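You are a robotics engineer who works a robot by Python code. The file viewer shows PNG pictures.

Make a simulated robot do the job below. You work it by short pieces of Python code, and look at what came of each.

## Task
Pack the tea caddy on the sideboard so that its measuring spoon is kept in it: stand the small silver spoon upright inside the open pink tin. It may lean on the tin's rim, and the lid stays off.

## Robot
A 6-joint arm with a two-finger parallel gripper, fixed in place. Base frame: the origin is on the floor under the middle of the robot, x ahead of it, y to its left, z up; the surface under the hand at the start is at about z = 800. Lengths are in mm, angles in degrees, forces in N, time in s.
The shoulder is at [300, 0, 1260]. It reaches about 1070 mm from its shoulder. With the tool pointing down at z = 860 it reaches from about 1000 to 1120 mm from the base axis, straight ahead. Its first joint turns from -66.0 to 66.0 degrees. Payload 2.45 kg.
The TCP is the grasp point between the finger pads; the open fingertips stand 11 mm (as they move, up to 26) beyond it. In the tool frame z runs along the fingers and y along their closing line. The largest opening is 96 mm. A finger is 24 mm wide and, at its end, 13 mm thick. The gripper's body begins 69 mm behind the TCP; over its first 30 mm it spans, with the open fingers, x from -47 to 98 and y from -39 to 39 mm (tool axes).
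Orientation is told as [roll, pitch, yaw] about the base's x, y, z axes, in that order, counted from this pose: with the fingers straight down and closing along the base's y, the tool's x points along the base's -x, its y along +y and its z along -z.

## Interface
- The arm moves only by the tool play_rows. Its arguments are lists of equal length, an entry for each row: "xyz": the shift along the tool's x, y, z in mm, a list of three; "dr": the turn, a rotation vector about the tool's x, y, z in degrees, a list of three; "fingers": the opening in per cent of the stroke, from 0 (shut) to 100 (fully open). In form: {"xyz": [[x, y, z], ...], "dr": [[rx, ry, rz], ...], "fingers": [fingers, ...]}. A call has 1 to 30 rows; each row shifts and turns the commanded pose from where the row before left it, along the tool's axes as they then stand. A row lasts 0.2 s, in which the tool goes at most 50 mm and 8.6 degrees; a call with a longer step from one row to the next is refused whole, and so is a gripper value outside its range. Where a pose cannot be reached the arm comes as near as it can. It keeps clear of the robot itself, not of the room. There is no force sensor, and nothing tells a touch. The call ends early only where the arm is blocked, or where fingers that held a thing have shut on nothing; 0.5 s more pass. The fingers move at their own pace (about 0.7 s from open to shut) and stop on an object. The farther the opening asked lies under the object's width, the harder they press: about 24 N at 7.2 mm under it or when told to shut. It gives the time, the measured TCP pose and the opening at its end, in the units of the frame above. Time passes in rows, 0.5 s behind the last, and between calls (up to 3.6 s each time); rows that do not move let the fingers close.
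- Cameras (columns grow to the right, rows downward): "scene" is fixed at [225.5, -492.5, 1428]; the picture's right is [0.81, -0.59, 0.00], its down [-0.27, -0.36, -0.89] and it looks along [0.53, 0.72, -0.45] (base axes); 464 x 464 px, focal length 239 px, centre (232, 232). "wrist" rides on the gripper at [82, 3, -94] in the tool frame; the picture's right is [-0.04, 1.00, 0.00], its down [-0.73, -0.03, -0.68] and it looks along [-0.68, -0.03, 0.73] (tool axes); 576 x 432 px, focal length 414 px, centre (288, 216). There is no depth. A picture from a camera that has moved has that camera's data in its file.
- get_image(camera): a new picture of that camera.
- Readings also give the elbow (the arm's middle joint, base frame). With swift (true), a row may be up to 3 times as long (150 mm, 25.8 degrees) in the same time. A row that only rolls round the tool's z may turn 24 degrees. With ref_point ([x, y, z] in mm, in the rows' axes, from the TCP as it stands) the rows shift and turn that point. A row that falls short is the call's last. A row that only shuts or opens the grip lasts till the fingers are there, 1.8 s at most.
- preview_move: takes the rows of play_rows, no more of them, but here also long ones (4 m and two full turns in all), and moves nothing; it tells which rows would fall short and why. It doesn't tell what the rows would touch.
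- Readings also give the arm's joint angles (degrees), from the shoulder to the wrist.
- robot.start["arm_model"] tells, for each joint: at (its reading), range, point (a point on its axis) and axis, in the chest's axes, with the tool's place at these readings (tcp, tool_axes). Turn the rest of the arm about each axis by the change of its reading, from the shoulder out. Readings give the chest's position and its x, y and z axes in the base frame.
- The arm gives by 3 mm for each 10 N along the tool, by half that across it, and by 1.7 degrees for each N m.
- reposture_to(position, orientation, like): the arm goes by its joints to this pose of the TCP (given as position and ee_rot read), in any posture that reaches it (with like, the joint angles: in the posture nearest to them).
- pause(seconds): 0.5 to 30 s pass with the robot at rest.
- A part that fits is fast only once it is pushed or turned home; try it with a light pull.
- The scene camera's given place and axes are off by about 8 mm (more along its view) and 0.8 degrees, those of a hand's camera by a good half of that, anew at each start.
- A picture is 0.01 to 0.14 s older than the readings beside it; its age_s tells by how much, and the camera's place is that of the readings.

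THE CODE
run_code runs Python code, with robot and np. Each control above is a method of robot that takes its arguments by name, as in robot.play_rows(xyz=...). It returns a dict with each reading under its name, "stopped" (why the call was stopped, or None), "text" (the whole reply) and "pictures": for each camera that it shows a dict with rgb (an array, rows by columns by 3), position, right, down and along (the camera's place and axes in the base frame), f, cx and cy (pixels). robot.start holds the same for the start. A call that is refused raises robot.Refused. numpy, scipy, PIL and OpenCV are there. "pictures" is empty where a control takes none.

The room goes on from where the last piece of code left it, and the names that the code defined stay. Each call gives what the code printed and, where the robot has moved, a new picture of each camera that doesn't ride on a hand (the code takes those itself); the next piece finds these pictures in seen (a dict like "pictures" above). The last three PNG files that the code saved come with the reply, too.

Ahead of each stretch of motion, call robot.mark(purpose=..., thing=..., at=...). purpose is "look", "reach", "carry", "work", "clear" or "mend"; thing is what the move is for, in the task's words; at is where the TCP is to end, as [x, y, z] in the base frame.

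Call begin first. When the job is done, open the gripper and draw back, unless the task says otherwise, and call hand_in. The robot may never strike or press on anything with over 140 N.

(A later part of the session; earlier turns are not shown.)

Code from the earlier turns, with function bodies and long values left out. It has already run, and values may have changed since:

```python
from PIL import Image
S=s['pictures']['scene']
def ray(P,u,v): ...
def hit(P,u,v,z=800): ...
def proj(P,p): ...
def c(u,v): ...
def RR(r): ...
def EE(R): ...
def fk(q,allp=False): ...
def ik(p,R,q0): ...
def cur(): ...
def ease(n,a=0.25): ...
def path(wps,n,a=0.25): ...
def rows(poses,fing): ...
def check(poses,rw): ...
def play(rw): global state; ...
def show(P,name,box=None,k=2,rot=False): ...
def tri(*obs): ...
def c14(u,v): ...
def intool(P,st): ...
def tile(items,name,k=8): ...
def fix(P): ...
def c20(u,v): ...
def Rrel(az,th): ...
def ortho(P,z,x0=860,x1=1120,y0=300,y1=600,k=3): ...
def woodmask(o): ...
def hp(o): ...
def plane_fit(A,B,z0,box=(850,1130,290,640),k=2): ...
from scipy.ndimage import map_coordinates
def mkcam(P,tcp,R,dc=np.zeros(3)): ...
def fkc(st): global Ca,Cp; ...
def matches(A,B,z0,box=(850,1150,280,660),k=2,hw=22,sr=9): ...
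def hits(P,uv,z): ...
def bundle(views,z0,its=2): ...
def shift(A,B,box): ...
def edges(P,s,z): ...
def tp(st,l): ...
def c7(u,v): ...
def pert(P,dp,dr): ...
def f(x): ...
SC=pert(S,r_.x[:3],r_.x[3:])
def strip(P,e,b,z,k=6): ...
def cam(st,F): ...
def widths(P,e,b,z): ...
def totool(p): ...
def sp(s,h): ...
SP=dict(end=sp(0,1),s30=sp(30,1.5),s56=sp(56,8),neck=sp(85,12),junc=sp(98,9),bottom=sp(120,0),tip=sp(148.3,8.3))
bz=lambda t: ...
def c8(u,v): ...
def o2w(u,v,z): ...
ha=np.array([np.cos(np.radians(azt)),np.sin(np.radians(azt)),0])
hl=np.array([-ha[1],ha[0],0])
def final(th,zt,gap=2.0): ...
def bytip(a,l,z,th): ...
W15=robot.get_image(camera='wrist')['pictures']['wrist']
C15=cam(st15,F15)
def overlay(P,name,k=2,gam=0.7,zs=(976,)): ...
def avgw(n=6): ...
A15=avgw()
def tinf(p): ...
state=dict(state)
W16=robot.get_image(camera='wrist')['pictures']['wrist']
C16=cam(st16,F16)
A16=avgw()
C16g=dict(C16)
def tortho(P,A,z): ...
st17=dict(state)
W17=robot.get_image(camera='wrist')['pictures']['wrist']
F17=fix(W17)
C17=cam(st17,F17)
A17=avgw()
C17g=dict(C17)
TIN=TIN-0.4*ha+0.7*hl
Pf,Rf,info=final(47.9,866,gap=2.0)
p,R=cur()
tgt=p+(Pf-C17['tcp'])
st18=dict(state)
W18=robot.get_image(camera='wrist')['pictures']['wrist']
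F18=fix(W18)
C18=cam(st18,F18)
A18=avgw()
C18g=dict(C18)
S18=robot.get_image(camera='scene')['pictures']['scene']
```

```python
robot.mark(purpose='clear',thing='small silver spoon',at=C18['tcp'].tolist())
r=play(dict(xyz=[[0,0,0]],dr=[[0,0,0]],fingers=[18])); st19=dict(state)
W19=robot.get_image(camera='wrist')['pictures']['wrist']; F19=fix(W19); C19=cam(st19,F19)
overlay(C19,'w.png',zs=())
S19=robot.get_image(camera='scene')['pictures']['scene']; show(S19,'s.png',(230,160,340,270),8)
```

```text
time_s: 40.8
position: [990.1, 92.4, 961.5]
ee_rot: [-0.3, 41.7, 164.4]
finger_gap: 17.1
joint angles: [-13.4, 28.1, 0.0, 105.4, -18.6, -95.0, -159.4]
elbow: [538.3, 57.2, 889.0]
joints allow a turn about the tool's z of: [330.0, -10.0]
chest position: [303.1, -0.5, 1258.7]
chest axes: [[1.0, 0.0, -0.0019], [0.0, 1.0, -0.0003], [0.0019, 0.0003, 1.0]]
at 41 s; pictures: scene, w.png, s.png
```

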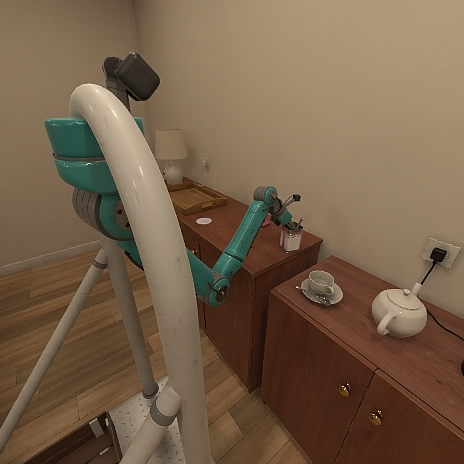

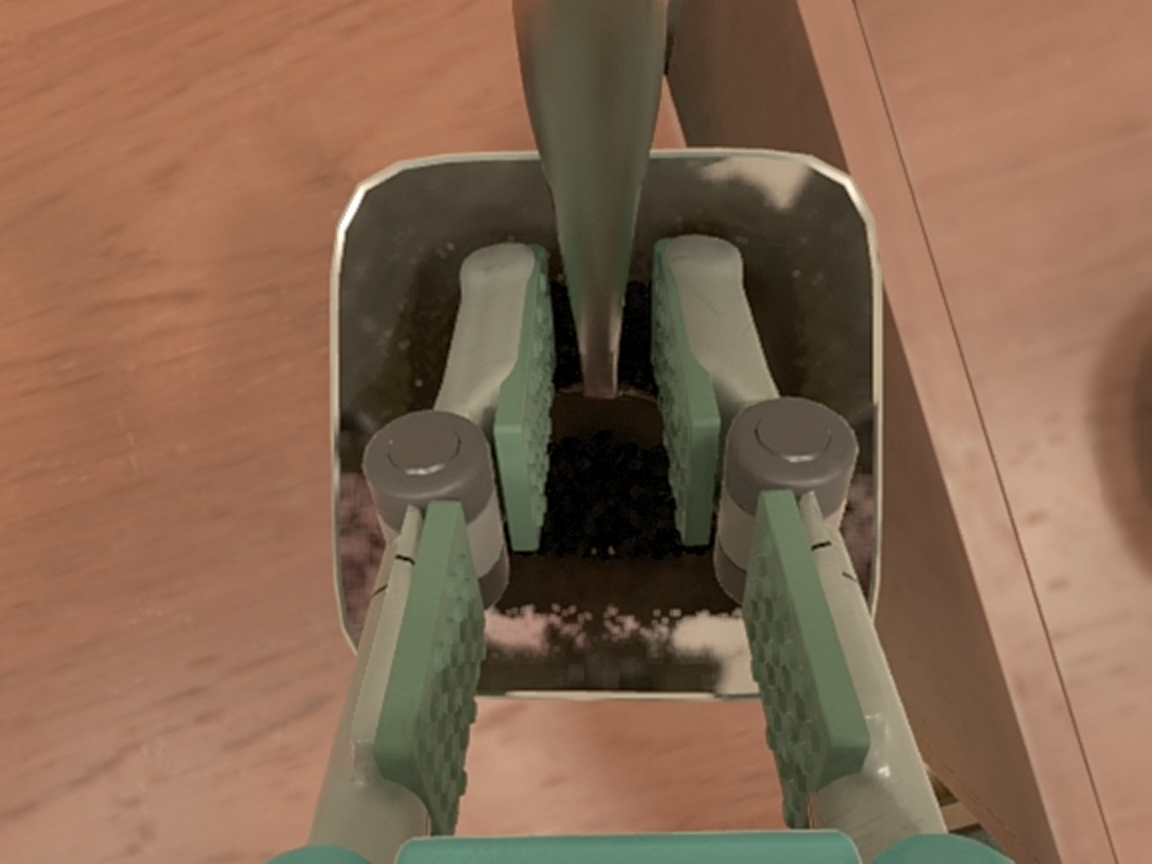

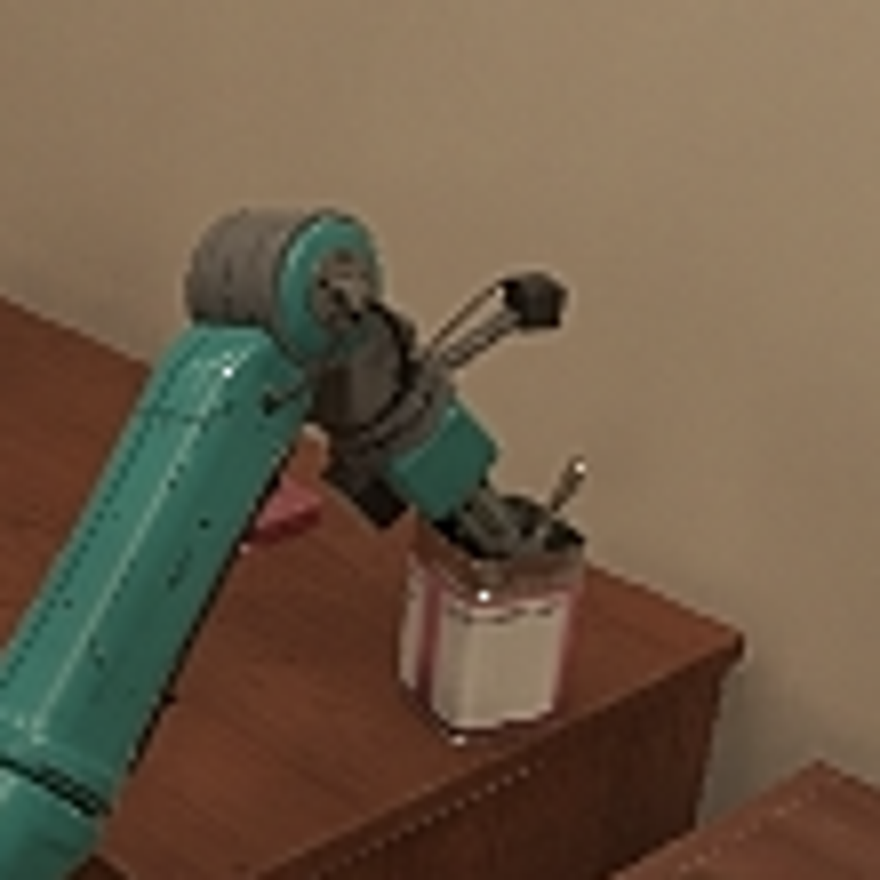

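```python
d=[4,10,17,24,26,22,13,5]
rw=dict(xyz=[[0.12*k,0,-k] for k in d],dr=[[0,0,0]]*8,fingers=[18,18,18,18,18,60,100,100])
p,R=cur(); end=p+R@np.sum(rw['xyz'],0); print(end,ik(end,R,state['joint angles']))
pv=robot.preview_move(**rw); print(pv['text'])
if 'every row' in pv['text']:
    robot.mark(purpose='clear',thing='small silver spoon',at=end.tolist())
    r=play(rw); st20=dict(state)
    W20=robot.get_image(camera='wrist')['pictures']['wrist']; C20=cam(st20,fix(W20)); overlay(C20,'w.png',zs=(972,))
    S20=robot.get_image(camera='scene')['pictures']['scene']; show(S20,'s.png',(220,140,350,270),7)
```

```text
[ 922.8  110.5 1061.5] (array([ -17.3,   32.1,    0. ,  118. ,  -22.6, -111.6, -163. ]), np.float64(8.63817482265169e-11))
every row is in reach
time_s: 43.5
position: [923.4, 109.2, 1062.2]
ee_rot: [0.0, 42.1, 164.8]
finger_gap: 95.2
joint angles: [-17.3, 32.1, 0.0, 118.5, -22.9, -111.6, -163.4]
elbow: [562.4, 81.3, 904.6]
joints allow a turn about the tool's z of: [330.0, 0.0]
chest position: [303.1, -0.4, 1258.7]
chest axes: [[1.0, 0.0, -0.0019], [0.0, 1.0, -0.0004], [0.0019, 0.0004, 1.0]]
at 44 s; pictures: scene, w.png, s.png
```

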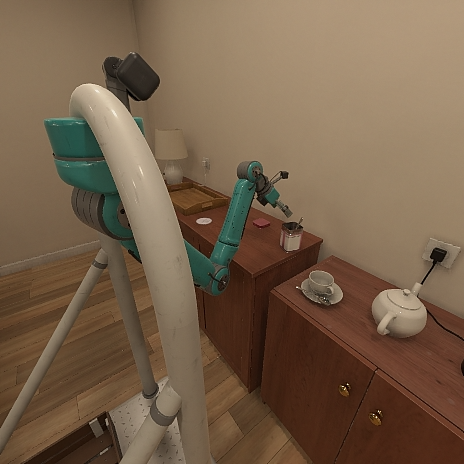

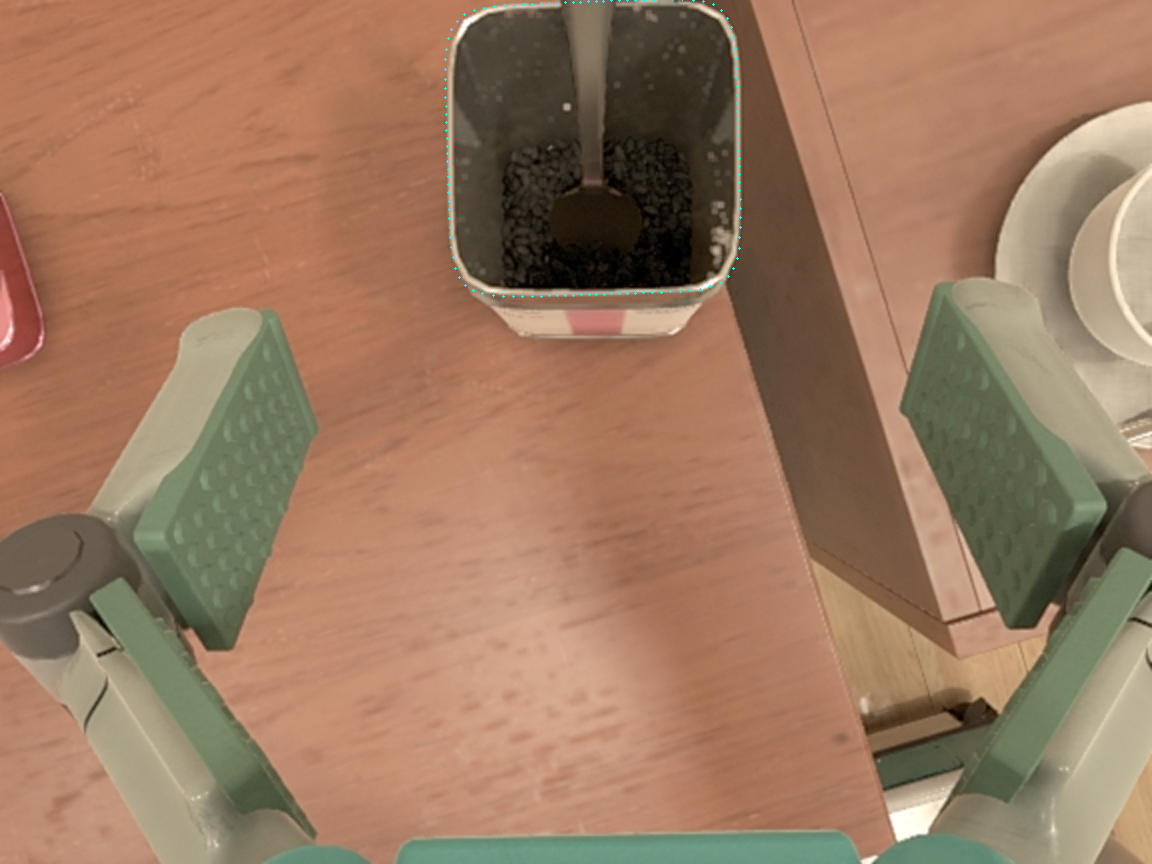

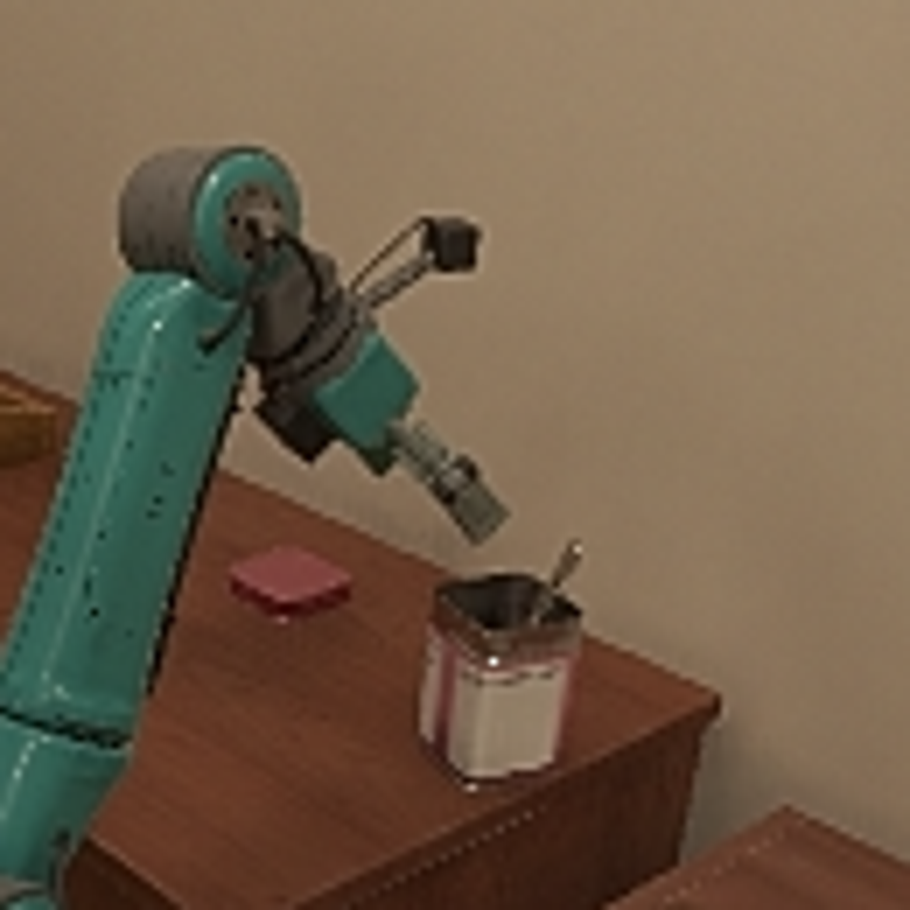

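```python
robot.pause(seconds=1.5)
W21=robot.get_image(camera='wrist')['pictures']['wrist']; S21=robot.get_image(camera='scene')['pictures']['scene']
g=lambda P:dict(rgb=(255*(P['rgb']/255.)**.6).astype(np.uint8))
tile([(g(W20),(215,0,385,180)),(g(W21),(215,0,385,180))],'a.png',4)
tile([(S,(265,205,320,260)),(S20,(265,205,320,260)),(S21,(265,205,320,260))],'b.png',8)
o,d=ray(SC,220+579/7,140+539/7); t=(0-(o-TIN)@hl)/(d@hl); e_=tinf(o+t*d); print('handle end',e_,'lean',np.degrees(np.arctan2(e_[0]+9,e_[2]-864)))
```

```text
handle end [  46.8    0.  1009.5] lean 20.979724734465517
at 46 s; pictures: scene, a.png, b.png
```

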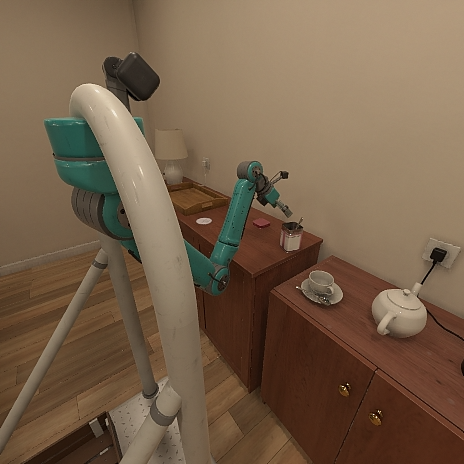

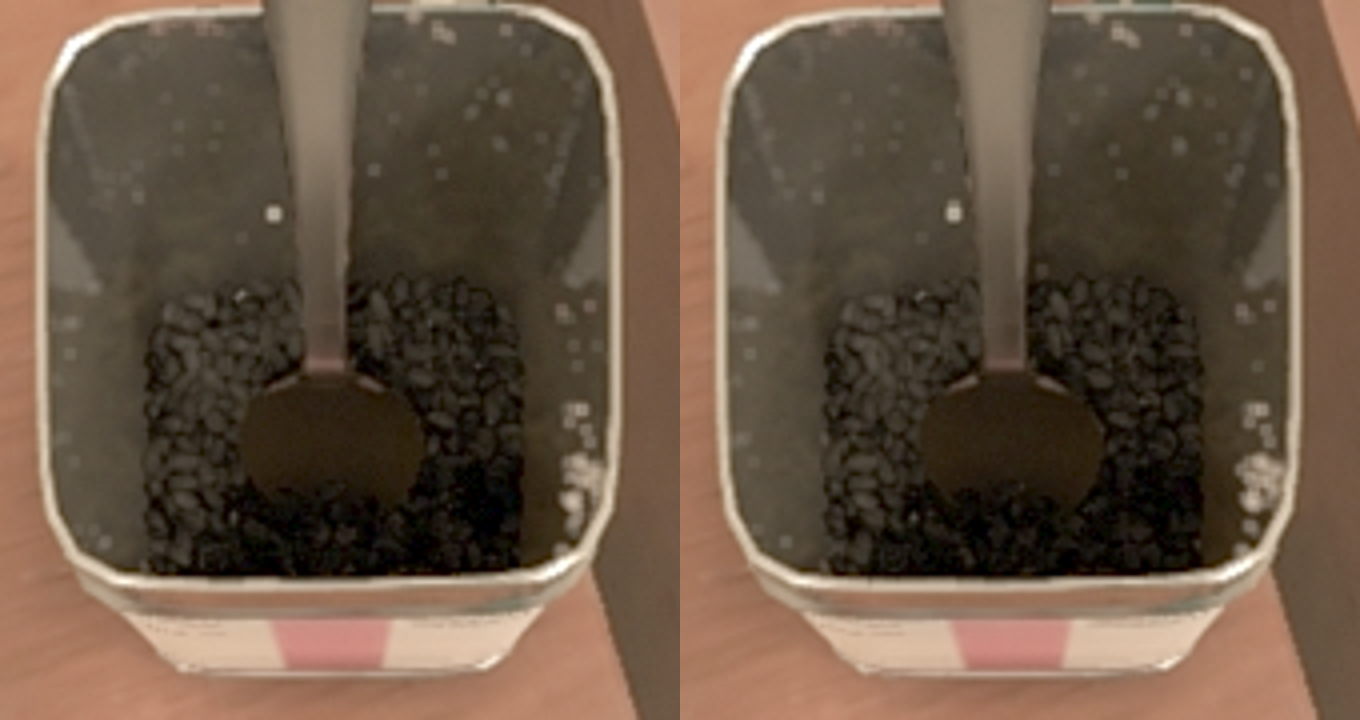

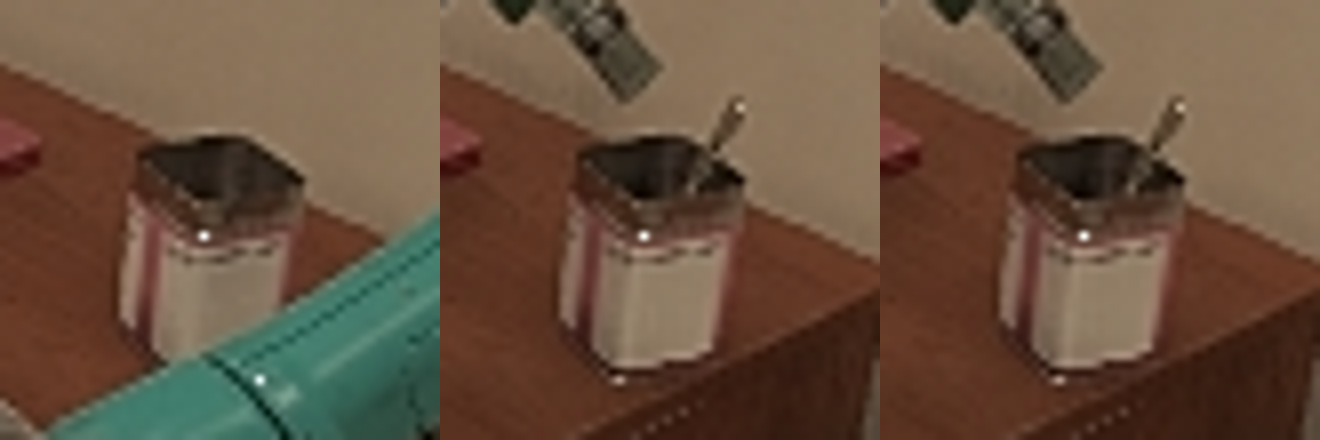

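Request:
hand_in()

```text
Handed in.
```

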